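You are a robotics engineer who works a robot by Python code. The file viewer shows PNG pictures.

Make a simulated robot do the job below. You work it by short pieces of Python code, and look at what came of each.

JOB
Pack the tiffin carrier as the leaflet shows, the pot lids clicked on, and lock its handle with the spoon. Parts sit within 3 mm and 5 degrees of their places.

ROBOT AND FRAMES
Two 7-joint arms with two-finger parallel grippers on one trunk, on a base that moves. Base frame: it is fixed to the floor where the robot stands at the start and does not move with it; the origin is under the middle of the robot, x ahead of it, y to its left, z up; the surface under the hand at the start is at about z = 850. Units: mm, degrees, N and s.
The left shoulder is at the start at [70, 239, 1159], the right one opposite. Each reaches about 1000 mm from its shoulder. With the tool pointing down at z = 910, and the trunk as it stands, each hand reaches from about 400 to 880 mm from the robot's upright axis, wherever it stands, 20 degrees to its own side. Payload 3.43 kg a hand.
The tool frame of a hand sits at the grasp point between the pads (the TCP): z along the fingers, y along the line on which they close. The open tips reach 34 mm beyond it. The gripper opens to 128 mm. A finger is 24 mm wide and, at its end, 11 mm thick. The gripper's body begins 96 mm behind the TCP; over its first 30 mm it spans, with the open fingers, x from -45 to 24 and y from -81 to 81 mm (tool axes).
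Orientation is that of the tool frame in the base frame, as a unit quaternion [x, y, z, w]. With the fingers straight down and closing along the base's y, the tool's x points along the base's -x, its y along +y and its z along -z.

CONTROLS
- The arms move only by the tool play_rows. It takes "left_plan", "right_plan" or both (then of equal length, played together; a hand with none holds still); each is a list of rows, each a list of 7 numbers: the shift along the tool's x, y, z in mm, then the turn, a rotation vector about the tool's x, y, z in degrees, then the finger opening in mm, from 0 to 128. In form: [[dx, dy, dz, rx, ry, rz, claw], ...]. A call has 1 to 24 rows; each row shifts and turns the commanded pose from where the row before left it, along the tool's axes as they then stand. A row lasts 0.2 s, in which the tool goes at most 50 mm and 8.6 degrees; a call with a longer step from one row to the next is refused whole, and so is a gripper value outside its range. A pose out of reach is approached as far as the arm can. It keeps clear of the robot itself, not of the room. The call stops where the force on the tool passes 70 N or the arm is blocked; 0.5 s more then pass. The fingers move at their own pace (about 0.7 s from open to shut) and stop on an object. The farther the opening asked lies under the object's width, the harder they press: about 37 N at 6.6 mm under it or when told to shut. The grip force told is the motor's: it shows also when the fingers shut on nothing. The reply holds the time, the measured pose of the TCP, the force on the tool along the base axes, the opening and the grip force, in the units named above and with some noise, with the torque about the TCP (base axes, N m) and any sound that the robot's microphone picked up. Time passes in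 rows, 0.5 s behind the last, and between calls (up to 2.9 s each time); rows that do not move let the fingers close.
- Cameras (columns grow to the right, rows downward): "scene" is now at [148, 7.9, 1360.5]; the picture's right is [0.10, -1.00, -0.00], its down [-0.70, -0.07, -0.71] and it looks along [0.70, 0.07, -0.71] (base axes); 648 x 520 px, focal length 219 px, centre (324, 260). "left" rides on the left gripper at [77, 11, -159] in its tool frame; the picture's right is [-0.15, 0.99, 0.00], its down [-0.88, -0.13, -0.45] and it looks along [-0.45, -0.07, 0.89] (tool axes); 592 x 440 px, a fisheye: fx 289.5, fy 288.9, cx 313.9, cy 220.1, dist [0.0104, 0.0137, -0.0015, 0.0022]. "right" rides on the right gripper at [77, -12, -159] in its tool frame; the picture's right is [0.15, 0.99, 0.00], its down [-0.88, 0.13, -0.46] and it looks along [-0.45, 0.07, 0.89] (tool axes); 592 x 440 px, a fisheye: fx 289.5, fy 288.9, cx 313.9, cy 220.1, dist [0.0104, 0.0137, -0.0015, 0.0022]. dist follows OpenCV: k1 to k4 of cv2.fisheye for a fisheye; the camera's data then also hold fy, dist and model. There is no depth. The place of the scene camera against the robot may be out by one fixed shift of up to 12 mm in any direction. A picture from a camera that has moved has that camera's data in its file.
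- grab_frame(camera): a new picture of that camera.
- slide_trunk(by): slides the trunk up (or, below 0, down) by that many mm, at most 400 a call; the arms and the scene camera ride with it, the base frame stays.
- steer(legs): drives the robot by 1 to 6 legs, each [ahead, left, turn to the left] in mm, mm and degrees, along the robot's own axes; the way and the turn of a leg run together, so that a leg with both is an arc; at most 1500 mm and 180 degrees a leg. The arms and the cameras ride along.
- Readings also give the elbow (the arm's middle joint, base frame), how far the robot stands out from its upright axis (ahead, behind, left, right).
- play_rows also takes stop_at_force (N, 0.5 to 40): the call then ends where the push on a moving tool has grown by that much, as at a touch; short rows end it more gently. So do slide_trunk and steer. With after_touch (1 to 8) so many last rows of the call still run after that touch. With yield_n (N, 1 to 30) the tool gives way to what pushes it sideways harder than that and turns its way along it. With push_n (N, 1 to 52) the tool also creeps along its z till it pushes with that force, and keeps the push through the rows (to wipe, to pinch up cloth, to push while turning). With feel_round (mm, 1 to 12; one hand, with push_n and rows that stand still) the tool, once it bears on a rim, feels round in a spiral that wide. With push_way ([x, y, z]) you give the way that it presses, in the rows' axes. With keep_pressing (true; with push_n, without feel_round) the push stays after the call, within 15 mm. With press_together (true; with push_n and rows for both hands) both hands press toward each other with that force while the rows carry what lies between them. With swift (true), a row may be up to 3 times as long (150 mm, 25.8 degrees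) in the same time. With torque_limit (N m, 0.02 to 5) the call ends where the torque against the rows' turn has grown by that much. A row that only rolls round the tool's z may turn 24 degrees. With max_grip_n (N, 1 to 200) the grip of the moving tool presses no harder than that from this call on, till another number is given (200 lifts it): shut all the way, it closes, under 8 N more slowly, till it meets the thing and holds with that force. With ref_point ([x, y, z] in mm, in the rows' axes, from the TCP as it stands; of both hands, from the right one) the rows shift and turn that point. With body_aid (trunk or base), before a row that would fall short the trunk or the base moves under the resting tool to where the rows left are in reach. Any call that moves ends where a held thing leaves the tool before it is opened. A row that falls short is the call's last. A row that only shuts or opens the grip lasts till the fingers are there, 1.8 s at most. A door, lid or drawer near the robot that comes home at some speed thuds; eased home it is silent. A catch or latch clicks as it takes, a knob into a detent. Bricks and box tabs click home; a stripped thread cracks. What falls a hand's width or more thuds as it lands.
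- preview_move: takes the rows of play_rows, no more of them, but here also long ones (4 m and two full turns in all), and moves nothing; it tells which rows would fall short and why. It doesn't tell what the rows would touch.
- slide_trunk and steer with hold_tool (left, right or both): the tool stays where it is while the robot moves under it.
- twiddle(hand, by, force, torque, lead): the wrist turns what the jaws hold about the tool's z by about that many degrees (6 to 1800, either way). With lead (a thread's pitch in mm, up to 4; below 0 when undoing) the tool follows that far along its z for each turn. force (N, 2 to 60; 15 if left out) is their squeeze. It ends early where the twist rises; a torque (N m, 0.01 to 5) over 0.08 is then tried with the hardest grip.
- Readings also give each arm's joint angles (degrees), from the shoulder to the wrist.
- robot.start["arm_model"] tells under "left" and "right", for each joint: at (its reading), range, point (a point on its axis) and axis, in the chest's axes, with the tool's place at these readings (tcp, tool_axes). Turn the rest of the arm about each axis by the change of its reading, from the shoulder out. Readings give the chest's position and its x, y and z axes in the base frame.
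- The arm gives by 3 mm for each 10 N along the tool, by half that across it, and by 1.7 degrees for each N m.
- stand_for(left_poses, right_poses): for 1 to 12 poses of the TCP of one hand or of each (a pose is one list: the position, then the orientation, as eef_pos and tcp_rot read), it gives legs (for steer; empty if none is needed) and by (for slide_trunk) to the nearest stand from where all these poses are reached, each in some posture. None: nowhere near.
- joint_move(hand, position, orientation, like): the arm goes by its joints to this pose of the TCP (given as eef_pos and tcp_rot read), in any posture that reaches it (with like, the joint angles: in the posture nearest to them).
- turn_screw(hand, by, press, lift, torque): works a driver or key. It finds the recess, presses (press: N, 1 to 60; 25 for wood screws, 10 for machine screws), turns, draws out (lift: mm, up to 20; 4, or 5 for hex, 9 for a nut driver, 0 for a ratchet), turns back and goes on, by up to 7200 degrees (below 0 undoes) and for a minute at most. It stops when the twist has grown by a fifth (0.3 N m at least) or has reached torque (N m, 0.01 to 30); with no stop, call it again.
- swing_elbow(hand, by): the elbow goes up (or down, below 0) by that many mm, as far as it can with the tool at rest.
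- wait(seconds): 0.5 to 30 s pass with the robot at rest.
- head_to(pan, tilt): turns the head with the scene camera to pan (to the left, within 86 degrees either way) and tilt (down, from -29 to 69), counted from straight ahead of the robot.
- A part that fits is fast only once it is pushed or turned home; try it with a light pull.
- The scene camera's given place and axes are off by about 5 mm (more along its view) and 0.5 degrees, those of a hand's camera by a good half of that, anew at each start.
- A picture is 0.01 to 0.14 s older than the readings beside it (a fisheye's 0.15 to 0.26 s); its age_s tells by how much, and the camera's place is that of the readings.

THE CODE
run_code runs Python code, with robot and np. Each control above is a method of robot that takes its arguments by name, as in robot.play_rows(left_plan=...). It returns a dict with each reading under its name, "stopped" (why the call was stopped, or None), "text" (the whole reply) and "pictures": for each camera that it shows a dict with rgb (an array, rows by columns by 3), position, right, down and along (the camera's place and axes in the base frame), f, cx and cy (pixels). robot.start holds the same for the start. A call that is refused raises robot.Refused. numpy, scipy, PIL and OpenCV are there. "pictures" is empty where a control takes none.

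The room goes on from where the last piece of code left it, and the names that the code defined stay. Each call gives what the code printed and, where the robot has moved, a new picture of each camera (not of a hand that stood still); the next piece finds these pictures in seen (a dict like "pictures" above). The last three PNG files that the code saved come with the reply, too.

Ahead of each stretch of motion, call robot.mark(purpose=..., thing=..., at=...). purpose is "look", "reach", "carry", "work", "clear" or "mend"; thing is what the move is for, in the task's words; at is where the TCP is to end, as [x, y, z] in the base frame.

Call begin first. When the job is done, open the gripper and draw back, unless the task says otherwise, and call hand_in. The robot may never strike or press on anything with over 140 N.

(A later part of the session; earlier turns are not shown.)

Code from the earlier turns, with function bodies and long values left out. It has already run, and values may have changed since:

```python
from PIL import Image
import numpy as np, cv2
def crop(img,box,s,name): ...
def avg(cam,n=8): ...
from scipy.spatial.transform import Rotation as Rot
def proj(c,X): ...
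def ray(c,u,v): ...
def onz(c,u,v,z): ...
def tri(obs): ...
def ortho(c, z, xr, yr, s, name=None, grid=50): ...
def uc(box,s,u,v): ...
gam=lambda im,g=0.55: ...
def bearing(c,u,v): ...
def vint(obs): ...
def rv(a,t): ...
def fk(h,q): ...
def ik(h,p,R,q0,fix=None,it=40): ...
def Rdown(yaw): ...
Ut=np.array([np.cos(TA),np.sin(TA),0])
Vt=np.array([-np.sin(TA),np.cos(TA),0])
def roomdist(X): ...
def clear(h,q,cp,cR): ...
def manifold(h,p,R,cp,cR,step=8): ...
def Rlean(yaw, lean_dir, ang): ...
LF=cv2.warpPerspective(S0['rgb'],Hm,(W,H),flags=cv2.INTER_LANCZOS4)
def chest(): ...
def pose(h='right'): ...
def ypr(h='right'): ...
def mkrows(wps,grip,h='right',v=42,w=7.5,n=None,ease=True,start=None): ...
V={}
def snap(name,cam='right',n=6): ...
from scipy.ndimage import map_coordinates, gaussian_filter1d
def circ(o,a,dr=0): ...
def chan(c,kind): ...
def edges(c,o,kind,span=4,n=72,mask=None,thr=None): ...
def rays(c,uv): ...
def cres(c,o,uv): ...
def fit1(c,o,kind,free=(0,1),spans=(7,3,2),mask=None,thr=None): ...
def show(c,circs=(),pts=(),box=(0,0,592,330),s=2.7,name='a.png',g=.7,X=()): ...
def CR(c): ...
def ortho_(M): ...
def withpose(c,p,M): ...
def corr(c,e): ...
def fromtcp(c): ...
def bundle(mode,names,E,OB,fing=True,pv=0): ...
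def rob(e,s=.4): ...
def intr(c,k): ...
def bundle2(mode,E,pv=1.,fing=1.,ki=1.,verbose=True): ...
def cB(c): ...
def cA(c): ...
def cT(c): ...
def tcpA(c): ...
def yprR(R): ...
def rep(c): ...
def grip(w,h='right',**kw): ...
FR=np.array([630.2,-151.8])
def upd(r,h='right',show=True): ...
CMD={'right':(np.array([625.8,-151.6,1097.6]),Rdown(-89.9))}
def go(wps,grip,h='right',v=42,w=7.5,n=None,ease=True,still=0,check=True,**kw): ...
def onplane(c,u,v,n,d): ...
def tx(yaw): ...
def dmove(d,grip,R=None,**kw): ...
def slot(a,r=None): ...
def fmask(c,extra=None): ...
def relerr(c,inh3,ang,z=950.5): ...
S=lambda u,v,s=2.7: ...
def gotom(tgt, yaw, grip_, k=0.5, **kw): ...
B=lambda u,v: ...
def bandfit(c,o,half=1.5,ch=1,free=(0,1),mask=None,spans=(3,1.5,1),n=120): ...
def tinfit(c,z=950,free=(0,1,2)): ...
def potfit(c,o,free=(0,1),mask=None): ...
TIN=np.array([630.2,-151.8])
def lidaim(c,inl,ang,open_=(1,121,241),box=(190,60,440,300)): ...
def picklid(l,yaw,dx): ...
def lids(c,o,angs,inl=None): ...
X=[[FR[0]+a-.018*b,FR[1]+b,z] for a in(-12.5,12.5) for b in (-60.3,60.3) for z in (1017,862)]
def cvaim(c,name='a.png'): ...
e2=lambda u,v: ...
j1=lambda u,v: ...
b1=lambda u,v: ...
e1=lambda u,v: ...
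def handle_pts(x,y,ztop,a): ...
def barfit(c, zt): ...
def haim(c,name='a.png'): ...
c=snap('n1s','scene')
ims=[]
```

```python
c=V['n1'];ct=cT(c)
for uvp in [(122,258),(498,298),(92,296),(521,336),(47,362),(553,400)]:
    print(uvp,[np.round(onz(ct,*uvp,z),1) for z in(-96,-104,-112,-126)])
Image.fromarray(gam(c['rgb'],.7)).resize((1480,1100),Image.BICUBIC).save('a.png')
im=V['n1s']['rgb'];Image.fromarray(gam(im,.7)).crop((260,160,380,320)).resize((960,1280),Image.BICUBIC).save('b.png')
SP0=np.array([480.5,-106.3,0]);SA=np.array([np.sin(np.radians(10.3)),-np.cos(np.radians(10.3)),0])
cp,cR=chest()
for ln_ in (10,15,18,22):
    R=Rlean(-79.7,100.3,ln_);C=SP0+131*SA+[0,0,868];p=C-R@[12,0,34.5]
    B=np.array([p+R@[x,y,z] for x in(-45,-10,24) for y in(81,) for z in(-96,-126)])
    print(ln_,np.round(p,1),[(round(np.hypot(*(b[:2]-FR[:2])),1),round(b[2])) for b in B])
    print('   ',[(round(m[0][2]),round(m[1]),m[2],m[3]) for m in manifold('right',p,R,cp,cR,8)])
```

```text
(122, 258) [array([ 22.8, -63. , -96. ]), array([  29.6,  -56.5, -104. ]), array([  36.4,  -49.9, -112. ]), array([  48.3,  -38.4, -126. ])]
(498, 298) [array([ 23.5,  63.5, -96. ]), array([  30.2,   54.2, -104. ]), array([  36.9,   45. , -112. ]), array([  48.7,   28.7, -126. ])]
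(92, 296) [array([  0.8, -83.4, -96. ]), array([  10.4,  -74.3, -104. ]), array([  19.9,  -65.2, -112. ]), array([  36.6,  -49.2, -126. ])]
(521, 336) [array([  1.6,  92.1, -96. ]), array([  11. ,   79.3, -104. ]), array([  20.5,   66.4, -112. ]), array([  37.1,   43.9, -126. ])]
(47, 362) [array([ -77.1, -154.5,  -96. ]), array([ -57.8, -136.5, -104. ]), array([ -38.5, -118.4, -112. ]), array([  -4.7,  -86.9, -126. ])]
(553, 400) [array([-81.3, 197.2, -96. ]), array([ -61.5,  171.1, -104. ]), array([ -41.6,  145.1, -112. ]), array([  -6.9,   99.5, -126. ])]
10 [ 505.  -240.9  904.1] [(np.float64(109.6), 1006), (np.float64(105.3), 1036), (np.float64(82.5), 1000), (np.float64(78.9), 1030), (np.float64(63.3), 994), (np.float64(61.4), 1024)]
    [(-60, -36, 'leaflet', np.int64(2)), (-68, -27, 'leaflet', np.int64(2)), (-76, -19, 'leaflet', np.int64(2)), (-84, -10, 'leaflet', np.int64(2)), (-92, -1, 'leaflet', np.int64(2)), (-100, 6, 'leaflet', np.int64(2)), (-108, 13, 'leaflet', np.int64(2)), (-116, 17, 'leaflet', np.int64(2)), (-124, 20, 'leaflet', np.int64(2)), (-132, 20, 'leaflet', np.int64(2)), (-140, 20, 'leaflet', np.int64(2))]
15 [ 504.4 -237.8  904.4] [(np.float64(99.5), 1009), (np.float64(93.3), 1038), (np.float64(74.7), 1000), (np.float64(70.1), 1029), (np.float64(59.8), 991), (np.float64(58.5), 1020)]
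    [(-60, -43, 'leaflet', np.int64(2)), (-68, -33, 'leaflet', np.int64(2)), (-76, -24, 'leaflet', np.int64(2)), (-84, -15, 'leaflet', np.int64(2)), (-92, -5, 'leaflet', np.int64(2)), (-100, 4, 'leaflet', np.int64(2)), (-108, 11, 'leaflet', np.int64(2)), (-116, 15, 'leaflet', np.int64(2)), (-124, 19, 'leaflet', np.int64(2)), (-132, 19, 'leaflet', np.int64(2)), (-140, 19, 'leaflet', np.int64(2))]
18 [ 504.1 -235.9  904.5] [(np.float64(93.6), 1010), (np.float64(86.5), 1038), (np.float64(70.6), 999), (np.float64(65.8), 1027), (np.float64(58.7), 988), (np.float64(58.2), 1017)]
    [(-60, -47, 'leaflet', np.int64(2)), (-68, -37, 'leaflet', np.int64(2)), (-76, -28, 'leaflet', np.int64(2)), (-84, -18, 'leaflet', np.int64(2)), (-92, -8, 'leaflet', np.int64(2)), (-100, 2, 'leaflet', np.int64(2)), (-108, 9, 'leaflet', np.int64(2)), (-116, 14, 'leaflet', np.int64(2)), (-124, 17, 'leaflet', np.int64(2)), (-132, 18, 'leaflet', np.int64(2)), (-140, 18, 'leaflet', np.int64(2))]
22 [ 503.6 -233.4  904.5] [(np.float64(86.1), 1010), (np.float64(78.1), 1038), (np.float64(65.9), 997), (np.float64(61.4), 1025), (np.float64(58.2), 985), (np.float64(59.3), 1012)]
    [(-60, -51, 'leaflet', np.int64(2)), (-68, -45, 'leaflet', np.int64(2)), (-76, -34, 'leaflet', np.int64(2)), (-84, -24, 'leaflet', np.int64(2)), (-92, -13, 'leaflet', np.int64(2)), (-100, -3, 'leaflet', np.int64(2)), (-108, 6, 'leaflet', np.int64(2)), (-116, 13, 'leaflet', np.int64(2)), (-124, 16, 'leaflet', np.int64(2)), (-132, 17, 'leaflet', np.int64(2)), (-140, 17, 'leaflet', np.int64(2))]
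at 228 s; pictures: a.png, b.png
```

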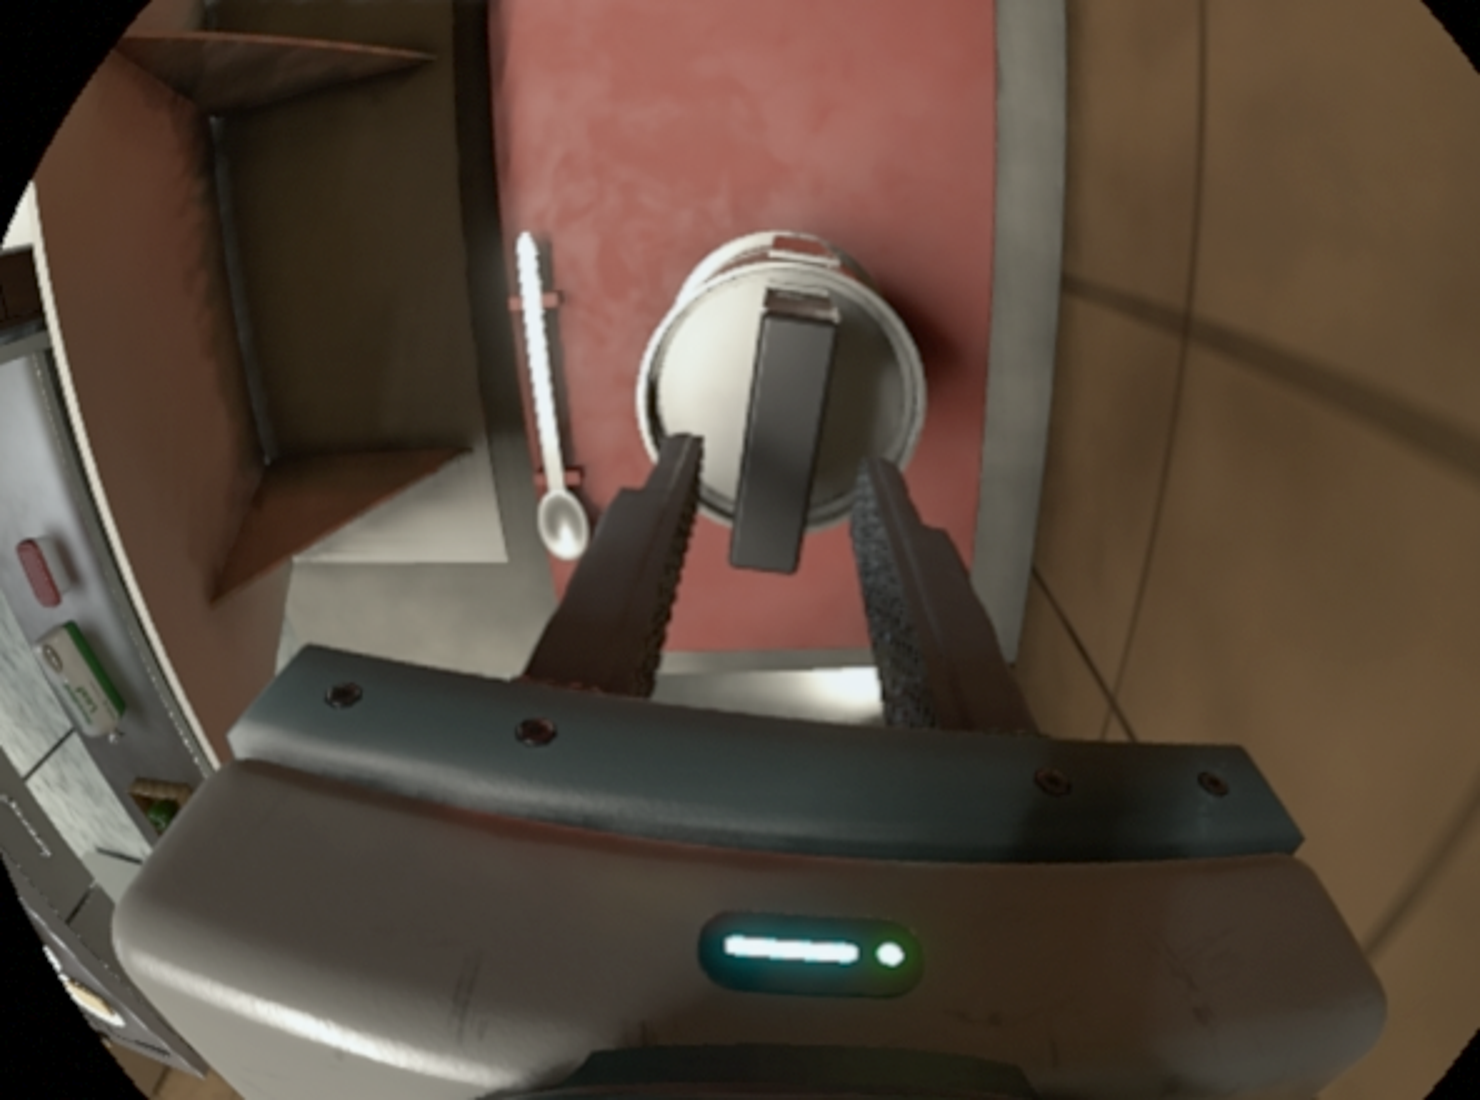

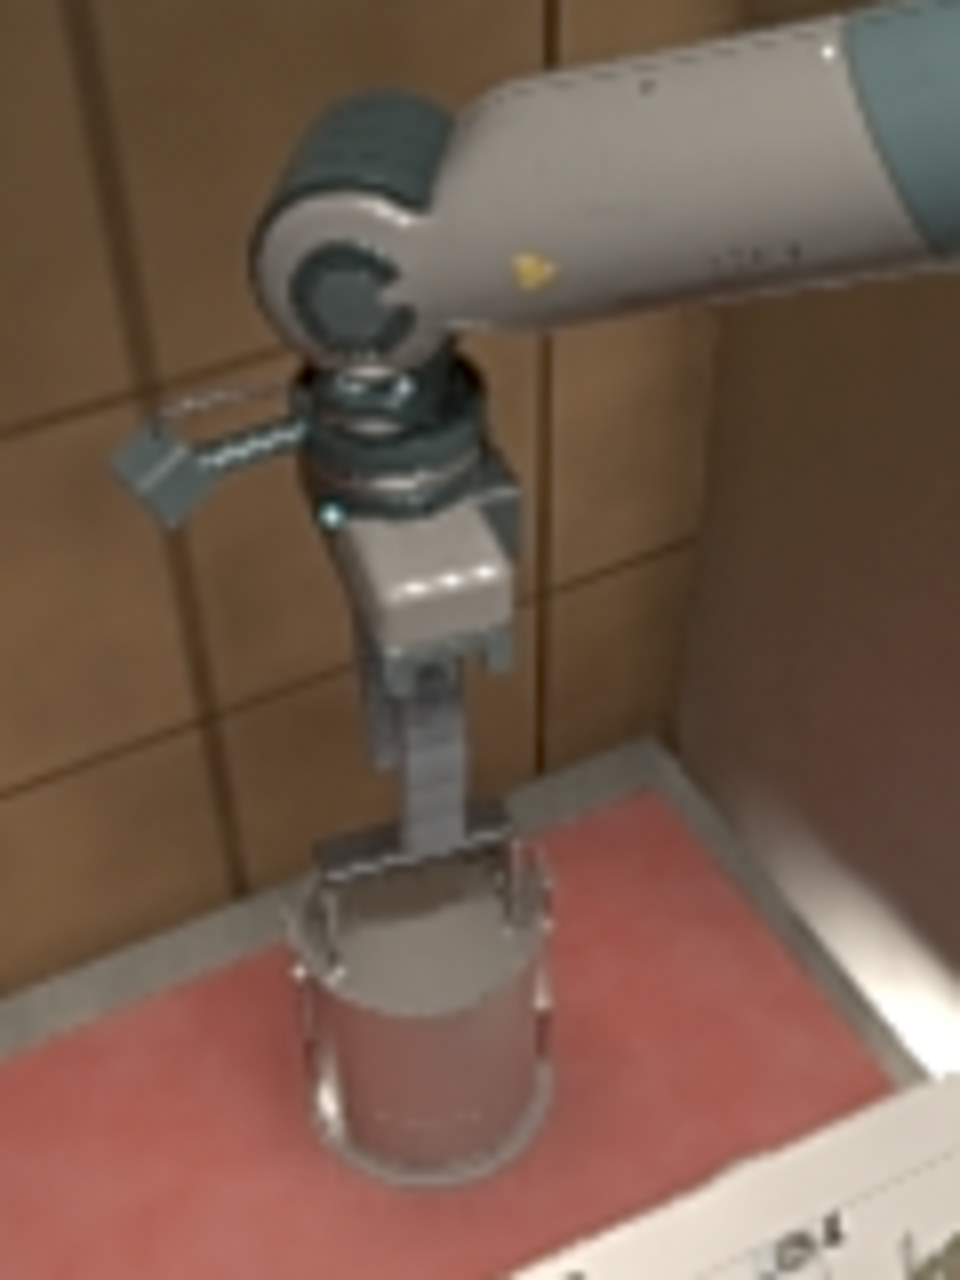

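```python
def handpts(w):
    P=[[x,y,z] for x in(-28,0,26) for y in np.linspace(-68,68,7) for z in(-96,-135)]
    P+=[[x,s*(w/2+y),z] for x in(-12,12) for s in(-1,1) for y in(0,16) for z in np.linspace(-96,34.5,14)]
    P+=[[79+dx,-10+dy,-165+dz] for dx in(-20,25) for dy in(-22,22) for dz in(-20,15)]
    return np.array(P,float)
def carrier_dist(Q):
    d=Q-np.array([*FR[:2],0]);r=np.hypot(d[:,0],d[:,1])
    cyl=np.hypot(np.maximum(0,r-57),np.maximum(0,d[:,2]-1002))
    box=lambda h,zt:np.linalg.norm(np.maximum(0,np.c_[np.abs(d[:,:2])-h,d[:,2]-zt]),axis=1)
    return np.min([cyl,box(np.array([13,61.5]),1017),box(np.array([13,45]),1057)],0)
def simpath(wps,w,**kw):
    rows=mkrows(wps,w,start=CMD['right'],**kw);p,R=CMD['right'];cp,cR=chest()
    for a in rows:
        p=p+R@np.array(a[:3]);R=R@Rot.from_rotvec(np.radians(a[3:6])).as_matrix()
        Q=handpts(w)@R.T+p
        print(np.round(p),'carrier',round(carrier_dist(Q).min()),'room',round(roomdist(Q)[:5].min()),[(round(m[0][2]),round(m[1]),m[2][0]) for m in manifold('right',p,R,cp,cR,8) if -133<m[0][2]<-90])
    print(robot.preview_move(right_plan=rows[:24])['text'])
RK=Rlean(-79.7,100.3,22);PK=SP0+131*SA+[0,0,868]-RK@[12,0,34.5]
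wp=[([535,-232,1085],Rlean(-84,98,10)),([505,-234,1000],Rlean(-80,100,20)),(PK+[0,0,36],RK)]
simpath(wp,26)
SL=np.array([630.7,-213.3,1007.5])
def insert_pose(depth,dy,ln_=22,g=None):
    R=Rlean(-89+dy,91+dy,ln_);d=np.array([np.cos(np.radians(91+dy)),np.sin(np.radians(91+dy)),0])
    g=RK.T@(SP0+[0,0,873.5]-PK) if g is None else g
    return SL+depth*d-R@g,R
cp,cR=chest()
for dep,dy in[(-20,-25),(-8,-20),(-8,-15),(8,-8),(14,0),(60,0),(124,0)]:
    p,R=insert_pose(dep,dy);Q=handpts(10)@R.T+p;be=p+R@(RK.T@(SP0+204*SA+[0,0,873.5]-PK))
    print(dep,dy,np.round(p),'bowl',round(be@Vt+524),'carrier',round(carrier_dist(Q).min(),1),'room',round(roomdist(Q)[:5].min()),[(round(m[0][2]),round(m[1]),m[2][0]) for m in manifold('right',p,R,cp,cR,8) if -133<m[0][2]<-80])
```

```text
[ 609. -174. 1116.] carrier 24 room 126 [(-92, 44, 's'), (-100, 55, 's'), (-108, 71, 's'), (-116, 89, 's'), (-124, 96, 's'), (-132, 106, 's')]
[ 576. -206. 1108.] carrier 21 room 114 [(-92, 46, 's'), (-100, 53, 's'), (-108, 65, 's'), (-116, 81, 's'), (-124, 93, 's'), (-132, 101, 's')]
[ 549. -227. 1096.] carrier 45 room 84 [(-92, 56, 's'), (-100, 57, 's'), (-108, 63, 's'), (-116, 74, 's'), (-124, 89, 's'), (-132, 102, 's')]
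[ 529. -232. 1078.] carrier 61 room 59 [(-92, 65, 's'), (-100, 61, 's'), (-108, 63, 's'), (-116, 71, 's'), (-124, 85, 's'), (-132, 86, 'l')]
[ 513. -234. 1041.] carrier 59 room 15 [(-92, 48, 'l'), (-100, 48, 'l'), (-108, 48, 'l'), (-116, 48, 'l'), (-124, 48, 'l'), (-132, 48, 'l')]
[ 505. -234.  998.] carrier 60 room 2 [(-92, 25, 'l'), (-100, 25, 'l'), (-108, 25, 'l'), (-116, 25, 'l'), (-124, 25, 'l'), (-132, 25, 'l')]
[ 504. -234.  959.] carrier 39 room 1 [(-92, 24, 'l'), (-100, 24, 'l'), (-108, 24, 'l'), (-116, 24, 'l'), (-124, 24, 'l'), (-132, 24, 'l')]
[ 504. -233.  940.] carrier 23 room 1 [(-92, 16, 'l'), (-100, 24, 'l'), (-108, 24, 'l'), (-116, 24, 'l'), (-124, 24, 'l'), (-132, 24, 'l')]
every row is in reach
-20 -25 [ 570. -350. 1038.] bowl 16 carrier 82.9 room 48 [(-84, 23, 's'), (-92, 19, 's'), (-100, 16, 's'), (-108, 13, 's'), (-116, 12, 's'), (-124, 15, 's'), (-132, 22, 's')]
-8 -20 [ 586. -343. 1038.] bowl 16 carrier 81.9 room 52 [(-84, 22, 's'), (-92, 18, 's'), (-100, 16, 's'), (-108, 14, 's'), (-116, 13, 's'), (-124, 18, 's'), (-132, 28, 's')]
-8 -15 [ 598. -346. 1038.] bowl 8 carrier 81.8 room 48 [(-84, 20, 's'), (-92, 16, 's'), (-100, 14, 's'), (-108, 12, 's'), (-116, 11, 's'), (-124, 16, 's'), (-132, 27, 's')]
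8 -8 [ 616. -334. 1038.] bowl 14 carrier 81.7 room 58 [(-84, 24, 's'), (-92, 19, 's'), (-100, 15, 's'), (-108, 12, 's'), (-116, 14, 's'), (-124, 21, 's'), (-132, 35, 's')]
14 0 [ 633. -328. 1038.] bowl 14 carrier 81.6 room 63 [(-84, 24, 's'), (-92, 19, 's'), (-100, 15, 's'), (-108, 14, 's'), (-116, 16, 's'), (-124, 24, 's'), (-132, 38, 's')]
60 0 [ 632. -282. 1038.] bowl 59 carrier 60.1 room 108 [(-84, 38, 's'), (-92, 32, 's'), (-100, 28, 's'), (-108, 27, 's'), (-116, 34, 's'), (-124, 47, 's'), (-132, 66, 's')]
124 0 [ 631. -219. 1038.] bowl 122 carrier 1.2 room 105 [(-84, 65, 's'), (-92, 58, 's'), (-100, 54, 's'), (-108, 56, 's'), (-116, 67, 's'), (-124, 86, 's'), (-132, 109, 's')]
at 228 s; pictures: scene
```

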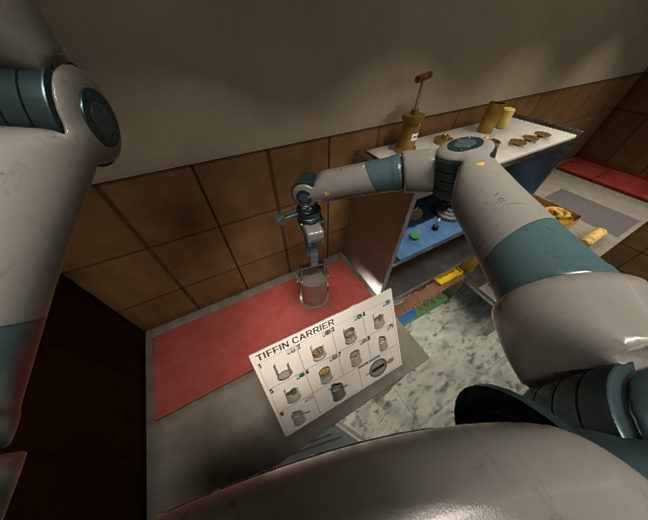

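```python
c=cB(V['n1']);sc=V['n1s']
uvz=lambda p:np.round([p@Ut,p@Vt,p[2]])
print('rib feet',uvz(onz(c,188,181,860)),uvz(onz(c,173,23,860)))
print('rib tops',[uvz(onz(c,85,240,z)) for z in(1040,1060,1080,1100)],[uvz(onz(c,48,16,z)) for z in(1040,1060,1080,1100)])
print('top edge hand',[uvz(onz(c,*q,1110)) for q in[(14,80),(25,150),(50,230),(85,300)]])
print('top edge scene',[uvz(onz(sc,*q,1110)) for q in[(249,355),(390,289)]])
print('top edge hand',[uvz(onz(c,*q,1100)) for q in[(14,80),(25,150),(50,230),(85,300)]])
print('top edge scene',[uvz(onz(sc,*q,1100)) for q in[(249,355),(390,289)]])
print(uvz(PK))
```

```text
rib feet [ 394. -324.  860.] [398. -76. 860.]
rib tops [array([ 320., -328., 1040.]), array([ 344., -316., 1060.]), array([ 367., -304., 1080.]), array([ 390., -292., 1100.])] [array([ 338.,  -76., 1040.]), array([ 360.,  -85., 1060.]), array([ 381.,  -95., 1080.]), array([ 403., -104., 1100.])]
top edge hand [array([ 365., -144., 1110.]), array([ 360., -202., 1110.]), array([ 358., -276., 1110.]), array([ 361., -358., 1110.])]
top edge scene [array([ 376.,   14., 1110.]), array([ 363., -402., 1110.])]
top edge hand [array([ 351., -141., 1100.]), array([ 346., -203., 1100.]), array([ 344., -282., 1100.]), array([ 347., -368., 1100.])]
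top edge scene [array([ 380.,   15., 1100.]), array([ 368., -408., 1100.])]
[ 454. -320.  904.]
at 228 s; pictures: none, as the robot has not moved
```

```python
robot.mark(purpose="reach",thing="spoon",at=[float(x) for x in PK])
wp=[([540,-230,1085],Rlean(-84,98,10)),([506,-234,1000],Rlean(-80,100,20)),(PK+[0,0,32],RK)]
r=go(wp,26,v=36,still=2)
c=snap('n2');show(cB(c),X=[SP0+s*SA+[0,0,875] for s in(0,38,131,144,152,158,204)],name='a.png')
Image.fromarray(ortho(cB(c),875,(455,545),(-325,-90),5,None,10)).save('b.png')
```

```text
t=230.5 stop=None pos=[501.5, -234.7, 935.5] ypr=[-80.   -3.9 -21.4] F=[0.2, 0.3, 0.5] Fm=[0.06, 0.23, -0.82] M=[0.01, 0.05, 0.04] w=26.0 gf=0.0
   q=[79.0, 24.6, -124.3, 104.7, -118.3, 77.7, -11.4] elbow=[436.7, -420.6, 1353.7] clr=19 leaflet seg3 base=[-2.7, -0.8, -3.1] chest=[6.6, -1.2, 1447.8] []
at 230 s; pictures: scene, right, a.png, b.png
```

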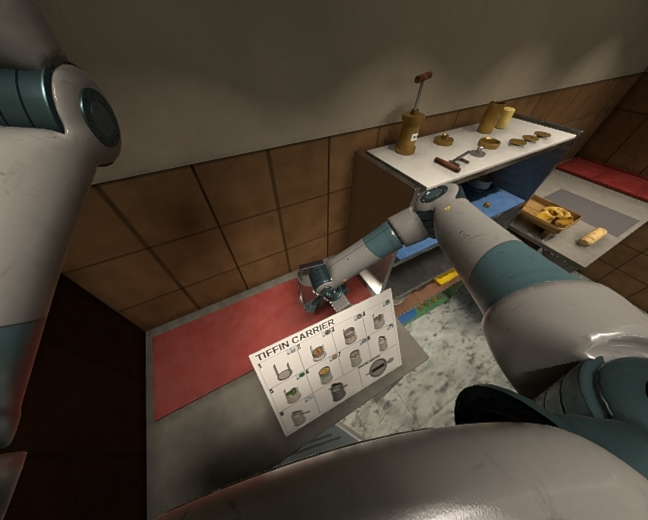

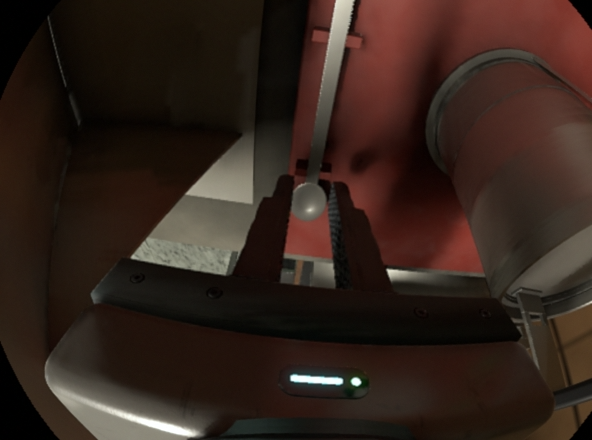

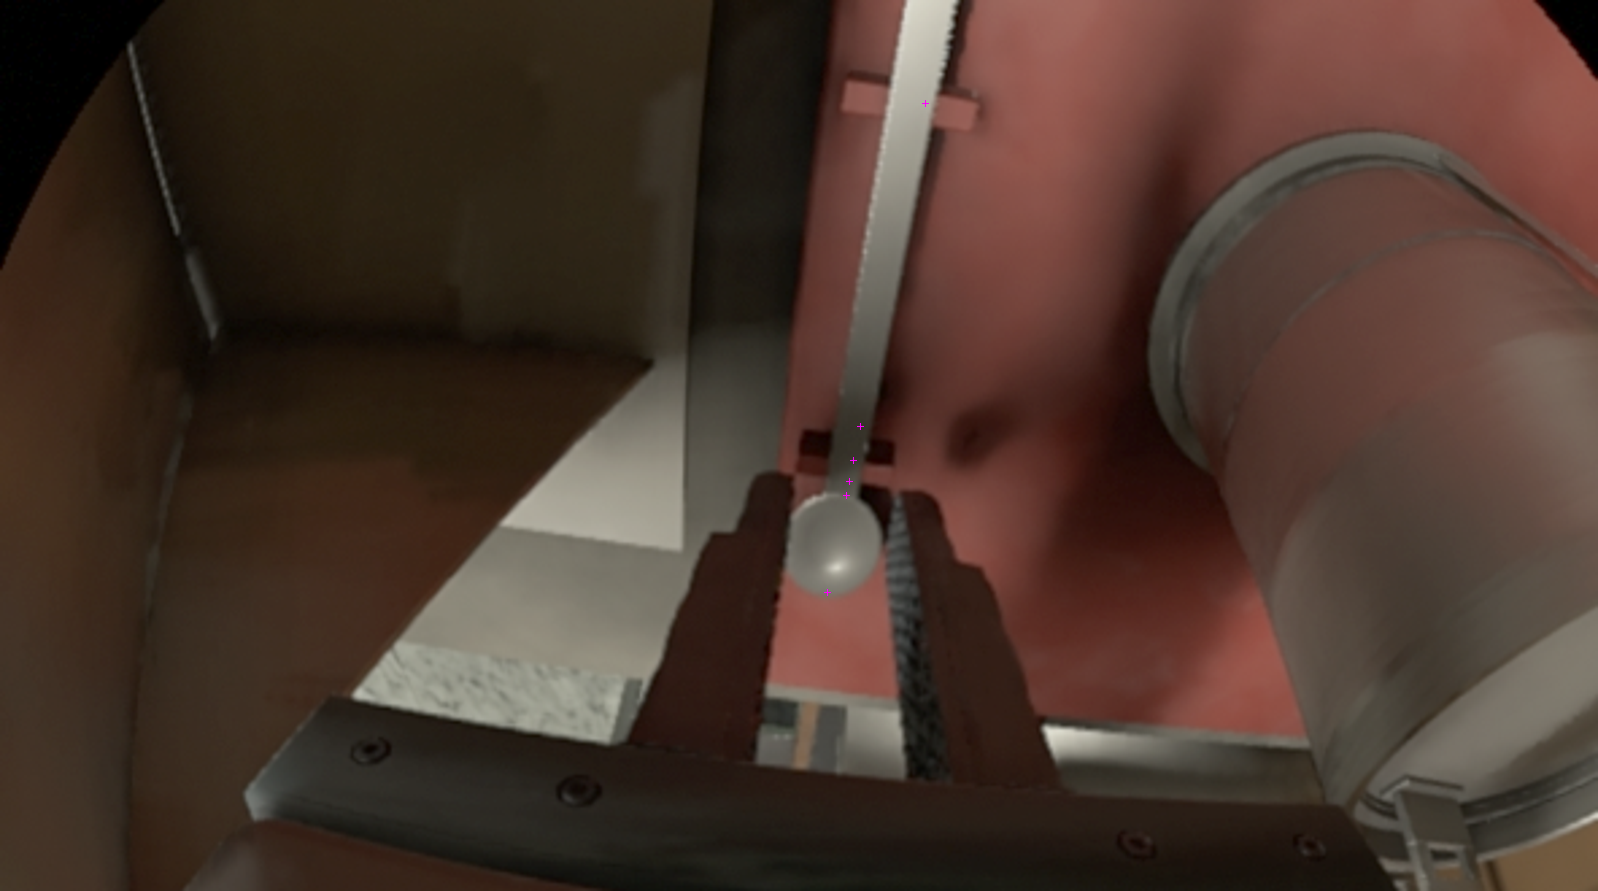

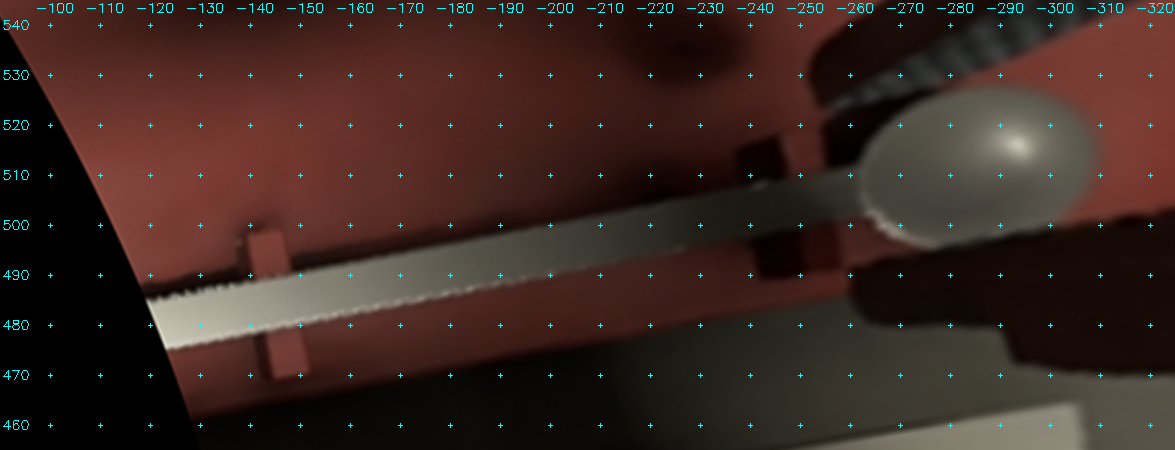

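```python
c=V['n2'];cb=cB(c);print(cb['position'],c['position'])
box=(490,275,592,420)
Xs=[[630.7+dx,-210.8,z] for dx in(-7.75,7.75) for z in(1003,1012)]+[[630.7+dx,-210.8,1017] for dx in(-12.5,12.5)]+[[630.5+dx,-194.3,z] for dx in(-7.75,7.75) for z in(1003,1012)]
im1=show(cb,box=box,s=8,name=None,g=.6);im2=show(cb,circs=[[*TIN,1001.5,55.5]],X=Xs,box=box,s=8,name=None,g=.6)
Image.fromarray(np.hstack([im1,im2])).save('a.png')
show(cb,circs=[[*FR[:2],864,63.8],[*TIN,1001.5,55.5]],X=X,box=(400,20,592,440),s=3,name='b.png')
show(cb,box=(270,140,370,240),s=10,name='c.png',g=.5)
```

```text
[ 466.86 -108.06 1055.35] [ 466.8 -107.5 1054. ]
at 230 s; pictures: a.png, b.png, c.png
```

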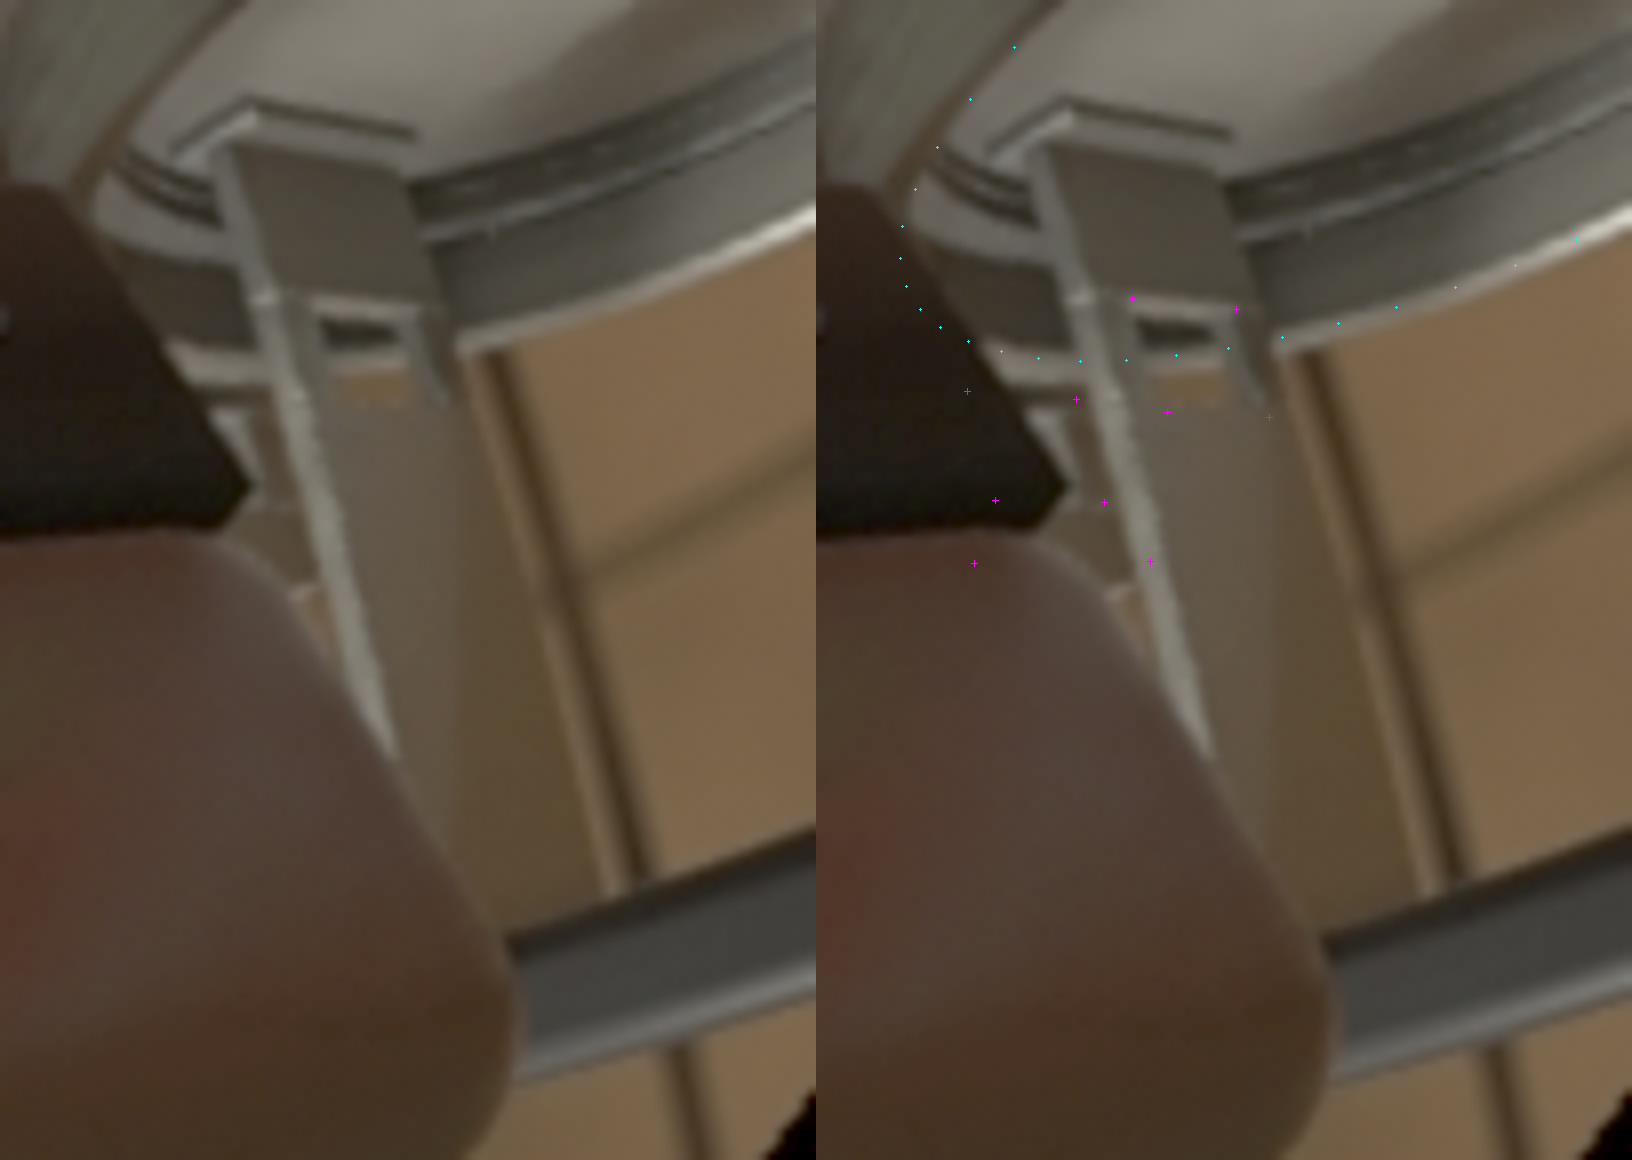

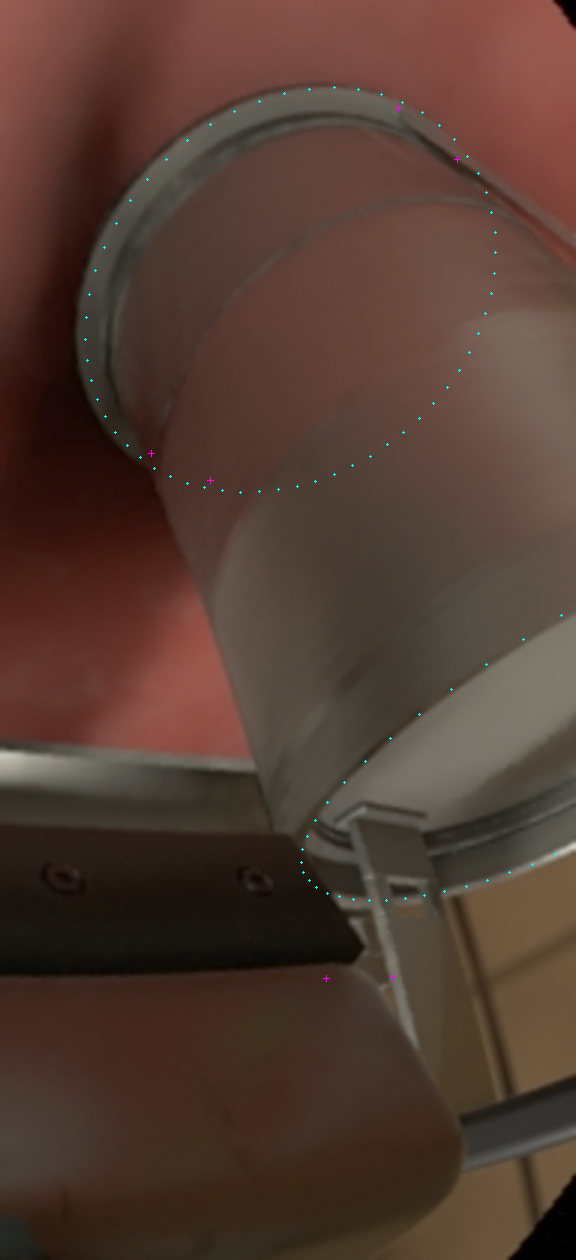

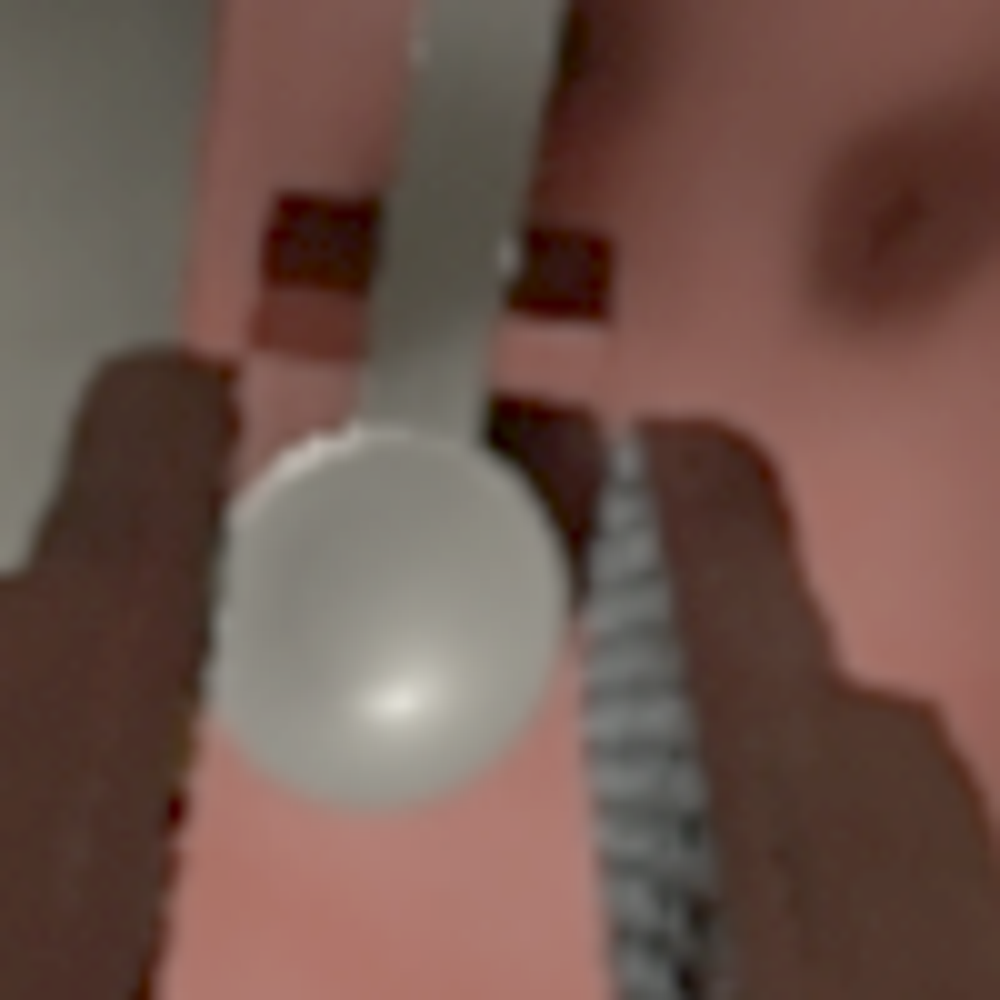

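```python
def stemfit(cb,P0,A,z,ss,N=None):
    N=np.cross([0,0,1],A) if N is None else N
    im=cb['rgb'].astype(float);ch=im[...,1]
    out=[]
    for s in ss:
        t=np.arange(-10,10,.1);pr=0
        for ds in(-2,-1,0,1,2):
            uv=proj(cb,P0+(s+ds)*A+np.array([0,0,z])+t[:,None]*N);pr=pr+map_coordinates(ch,[uv[:,1],uv[:,0]],order=3)
        g=gaussian_filter1d(pr,3,order=1);out.append((s,t[g[:100].argmax()],t[100+g[100:].argmin()]))
    return np.array(out)
cb=cB(V['n2'])
SP1=SP0-3.0*Ut
o=stemfit(cb,SP1,SA,875,[20,25,50,60,70,80,90,100,110,120,138]);print(np.c_[o[:,0],(o[:,1]+o[:,2])/2,o[:,2]-o[:,1]].T)
sv=lambda p:np.round([(p-SP1)@SA,(p-SP1)@Ut,p[2]],1)
bx=(270,140,370,240)
for nm,q in dict(botL=(277,193),botR=(613,235),topL=(262,285),topR=(606,322),farL=(250,352),farR=(597,405),bowl0=(420,428),bowl1=(368,812)).items():
    print(nm,[sv(onz(cb,*uc(bx,10,*q),z)) for z in((860,861.5) if nm[:3]=='bot' else(872,873.5,875,876.5))])
for q in[(846,80),(980,101),(841,111),(975,130)]: print([sv(onz(cb,*S(*q),z)) for z in(872,873.5)])
for k in['d5','n1','n2','k2']:
    c_=cB(V[k]);s_,t_=np.meshgrid(np.arange(-10,215,1/7),np.arange(22,-22,-1/7))
    uv=proj(c_,SP1+s_.reshape(-1,1)*SA+t_.reshape(-1,1)*Ut+[0,0,872.5]).reshape(*s_.shape,2).astype(np.float32)
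    im=gam(cv2.remap(c_['rgb'],uv[...,0],uv[...,1],cv2.INTER_CUBIC),.7)
    for s in(0,34,42,144,152,158,204):
        for t in(-15,0,15): cv2.drawMarker(im,(int((s+10)*7),int((22-t)*7)),(0,255,255),0,7,1)
    ims=[im] if k=='d5' else ims+[im]
Image.fromarray(np.vstack(ims)).save('a.png')
print([robot.grab_frame(camera='right')['pictures']['right']['position'] for _ in range(3)])
```

```text
[[ 20.    25.    50.    60.    70.    80.    90.   100.   110.   120.   138.  ]
 [ -0.05  -0.     0.05   0.1    0.25   0.35   0.4    0.65   0.95   0.8    1.35]
 [ 10.5   10.6   10.3   10.2   10.3   10.1   10.2   10.1    9.7   10.6   10.5 ]]
botL [array([146.7, -12.8, 860. ]), array([145.5, -12.8, 861.5])]
botR [array([145.9,  15.6, 860. ]), array([144.7,  15.4, 861.5])]
topL [array([147.1, -12.9, 872. ]), array([145.9, -12.9, 873.5]), array([144.7, -12.8, 875. ]), array([143.5, -12.8, 876.5])]
topR [array([145.7,  15.1, 872. ]), array([144.5,  14.9, 873.5]), array([143.3,  14.7, 875. ]), array([142.1,  14.5, 876.5])]
farL [array([154.4, -13.1, 872. ]), array([153.1, -13.1, 873.5]), array([151.8, -13.1, 875. ]), array([150.6, -13.1, 876.5])]
farR [array([154.7,  16. , 872. ]), array([153.4,  15.8, 873.5]), array([152.1,  15.6, 875. ]), array([150.8,  15.4, 876.5])]
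bowl0 [array([160. ,   1.9, 872. ]), array([158.7,   1.8, 873.5]), array([157.4,   1.7, 875. ]), array([156.1,   1.6, 876.5])]
bowl1 [array([209.7,   3.9, 872. ]), array([208. ,   3.8, 873.5]), array([206.3,   3.7, 875. ]), array([204.6,   3.6, 876.5])]
[array([ 36.4, -15. , 872. ]), array([ 36.1, -15. , 873.5])]
[array([ 35.7,  15.1, 872. ]), array([ 35.4,  14.9, 873.5])]
[array([ 44., -15., 872.]), array([ 43.6, -15. , 873.5])]
[array([ 42.8,  15.6, 872. ]), array([ 42.5,  15.4, 873.5])]
[array([ 466.8, -107.5, 1054. ]), array([ 466.8, -107.5, 1054. ]), array([ 466.8, -107.5, 1054. ])]
at 230 s; pictures: a.png
```

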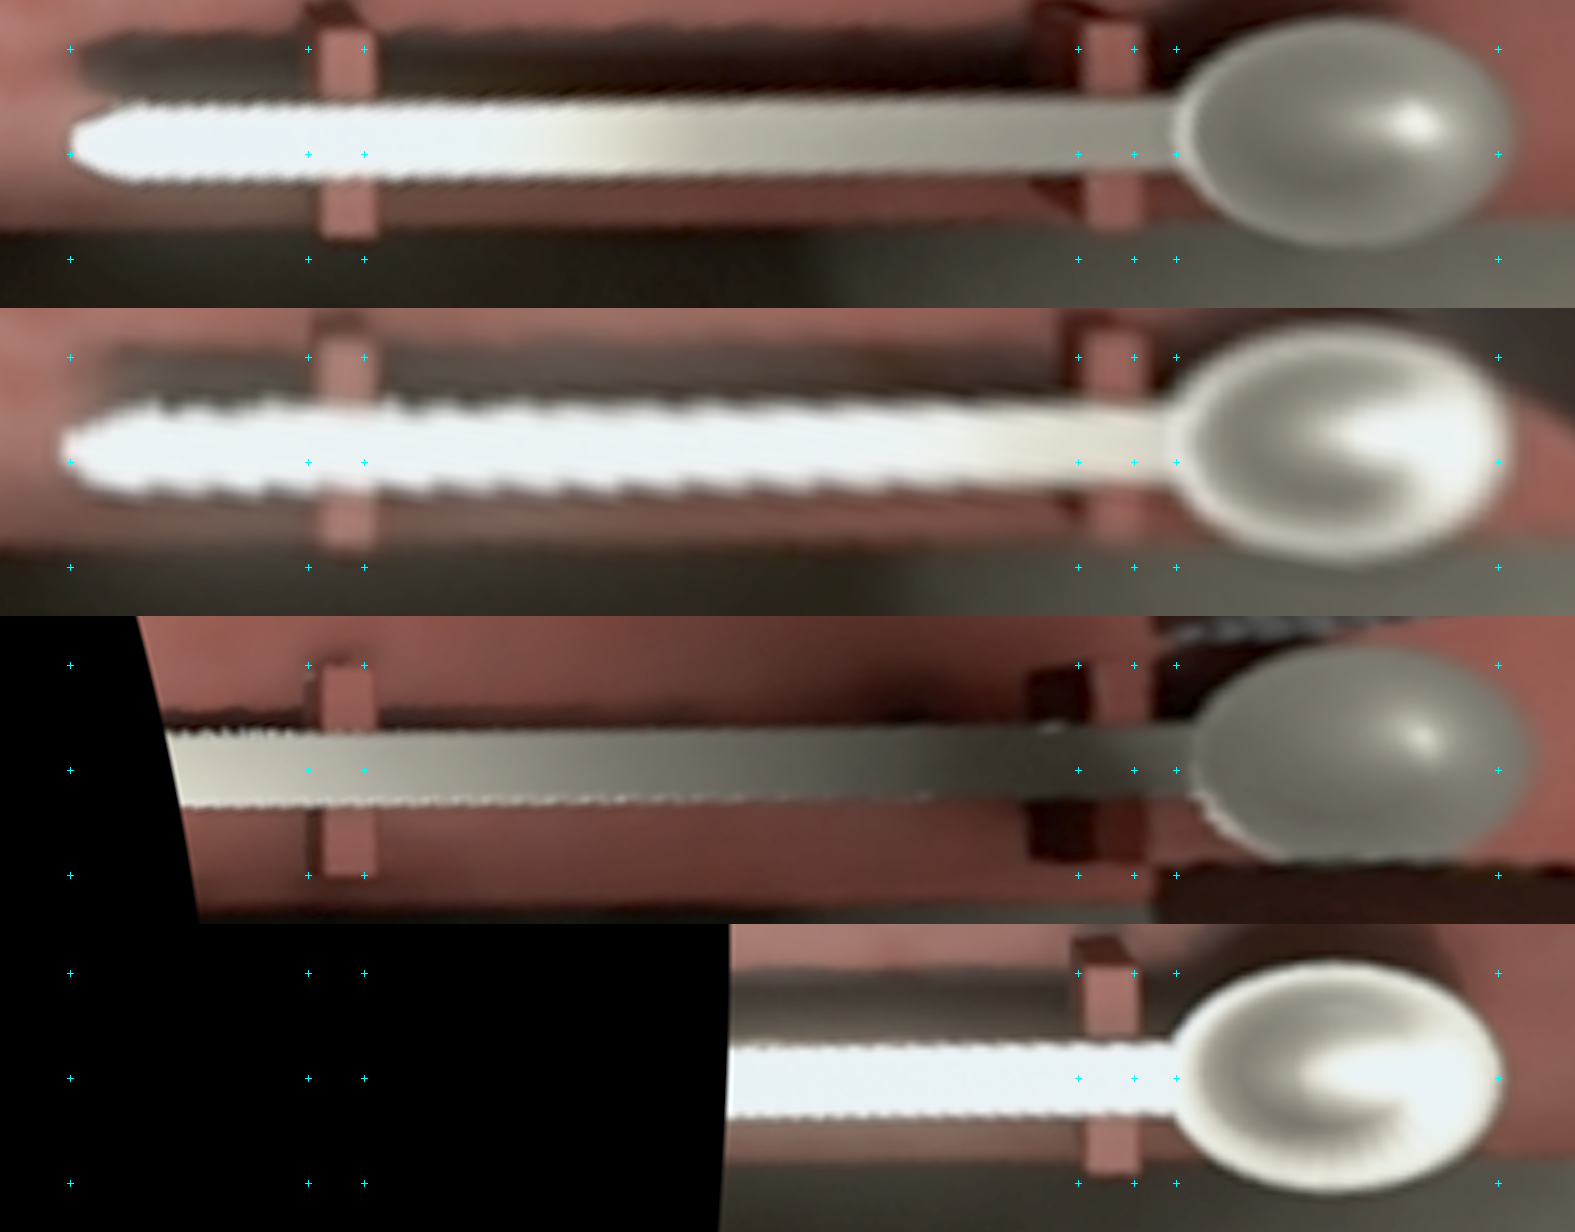

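```python
SP2=SP1-0.4*Ut;SA2=np.array([np.sin(np.radians(10.85)),-np.cos(np.radians(10.85)),0])
RK=Rlean(-79.2,100.8,22);PK=SP2+131.5*SA2+[0,0,868.3]-RK@[12,0,34.5]
print(PK,CMD['right'][0],pose()[0])
robot.mark(purpose="reach",thing="spoon",at=[float(x) for x in PK])
r=gotom(PK,RK,26,v=8,still=2,stop_at_force=3)
c=snap('n3');cb=cB(c);print(cb['position'],c['position'])
def spoonview(cb,P0,A,z,name=None,s0=-10,s1=215,tw=22,k=7,g=.7,marks=(0,35.5,43.5,145.5,153.5,158,204)):
    N=np.cross([0,0,1],A);s_,t_=np.meshgrid(np.arange(s0,s1,1/k),np.arange(tw,-tw,-1/k))
    uv=proj(cb,P0+s_.reshape(-1,1)*A+t_.reshape(-1,1)*N+[0,0,z]).reshape(*s_.shape,2).astype(np.float32)
    im=gam(cv2.remap(cb['rgb'],uv[...,0],uv[...,1],cv2.INTER_CUBIC),g)
    for s in marks:
        for t in(-15,0,15): cv2.drawMarker(im,(int((s-s0)*k),int((tw-t)*k)),(0,255,255),0,7,1)
    if name: Image.fromarray(im).save(name)
    return im
spoonview(cb,SP2,SA2,872.8,'b.png')
p,R=pose();C=p+R@[12,0,34.5];print('corner s,t,z',(C-SP2)@SA2,(C-SP2)@np.cross([0,0,1],SA2),C[2])
show(cb,X=[p+R@[12,y,34.5] for y in(-13,13)],box=(260,130,370,240),s=9,name='a.png',g=.5)
```

```text
[ 501.57 -234.29  904.78] [ 503.08 -233.74  936.24] [ 501.5 -234.7  935.5]
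t=232.6 stop=stopped in row 7 (right hand): the force on the tool changed by as much as was asked; the  pos=[503.0, -234.7, 906.7] ypr=[-80.   -3.9 -21.4] F=[-0.1, -0.3, -0.3] Fm=[-0.21, -0.47, 3.45] M=[0.01, 0.01, 0.0] w=26.0 gf=0.0
   q=[76.2, 23.7, -124.8, 101.2, -120.1, 75.9, -12.0] elbow=[434.9, -414.2, 1332.3] clr=14 leaflet seg2 base=[-2.6, -0.8, -3.1] chest=[6.8, -1.0, 1447.8] []
[ 468.36 -108.06 1026.55] [ 466.5 -106.5 1026.6]
corner s,t,z 132.03136455944343 1.2728154100584563 870.2103355293581
at 233 s; pictures: scene, right, b.png, a.png
```

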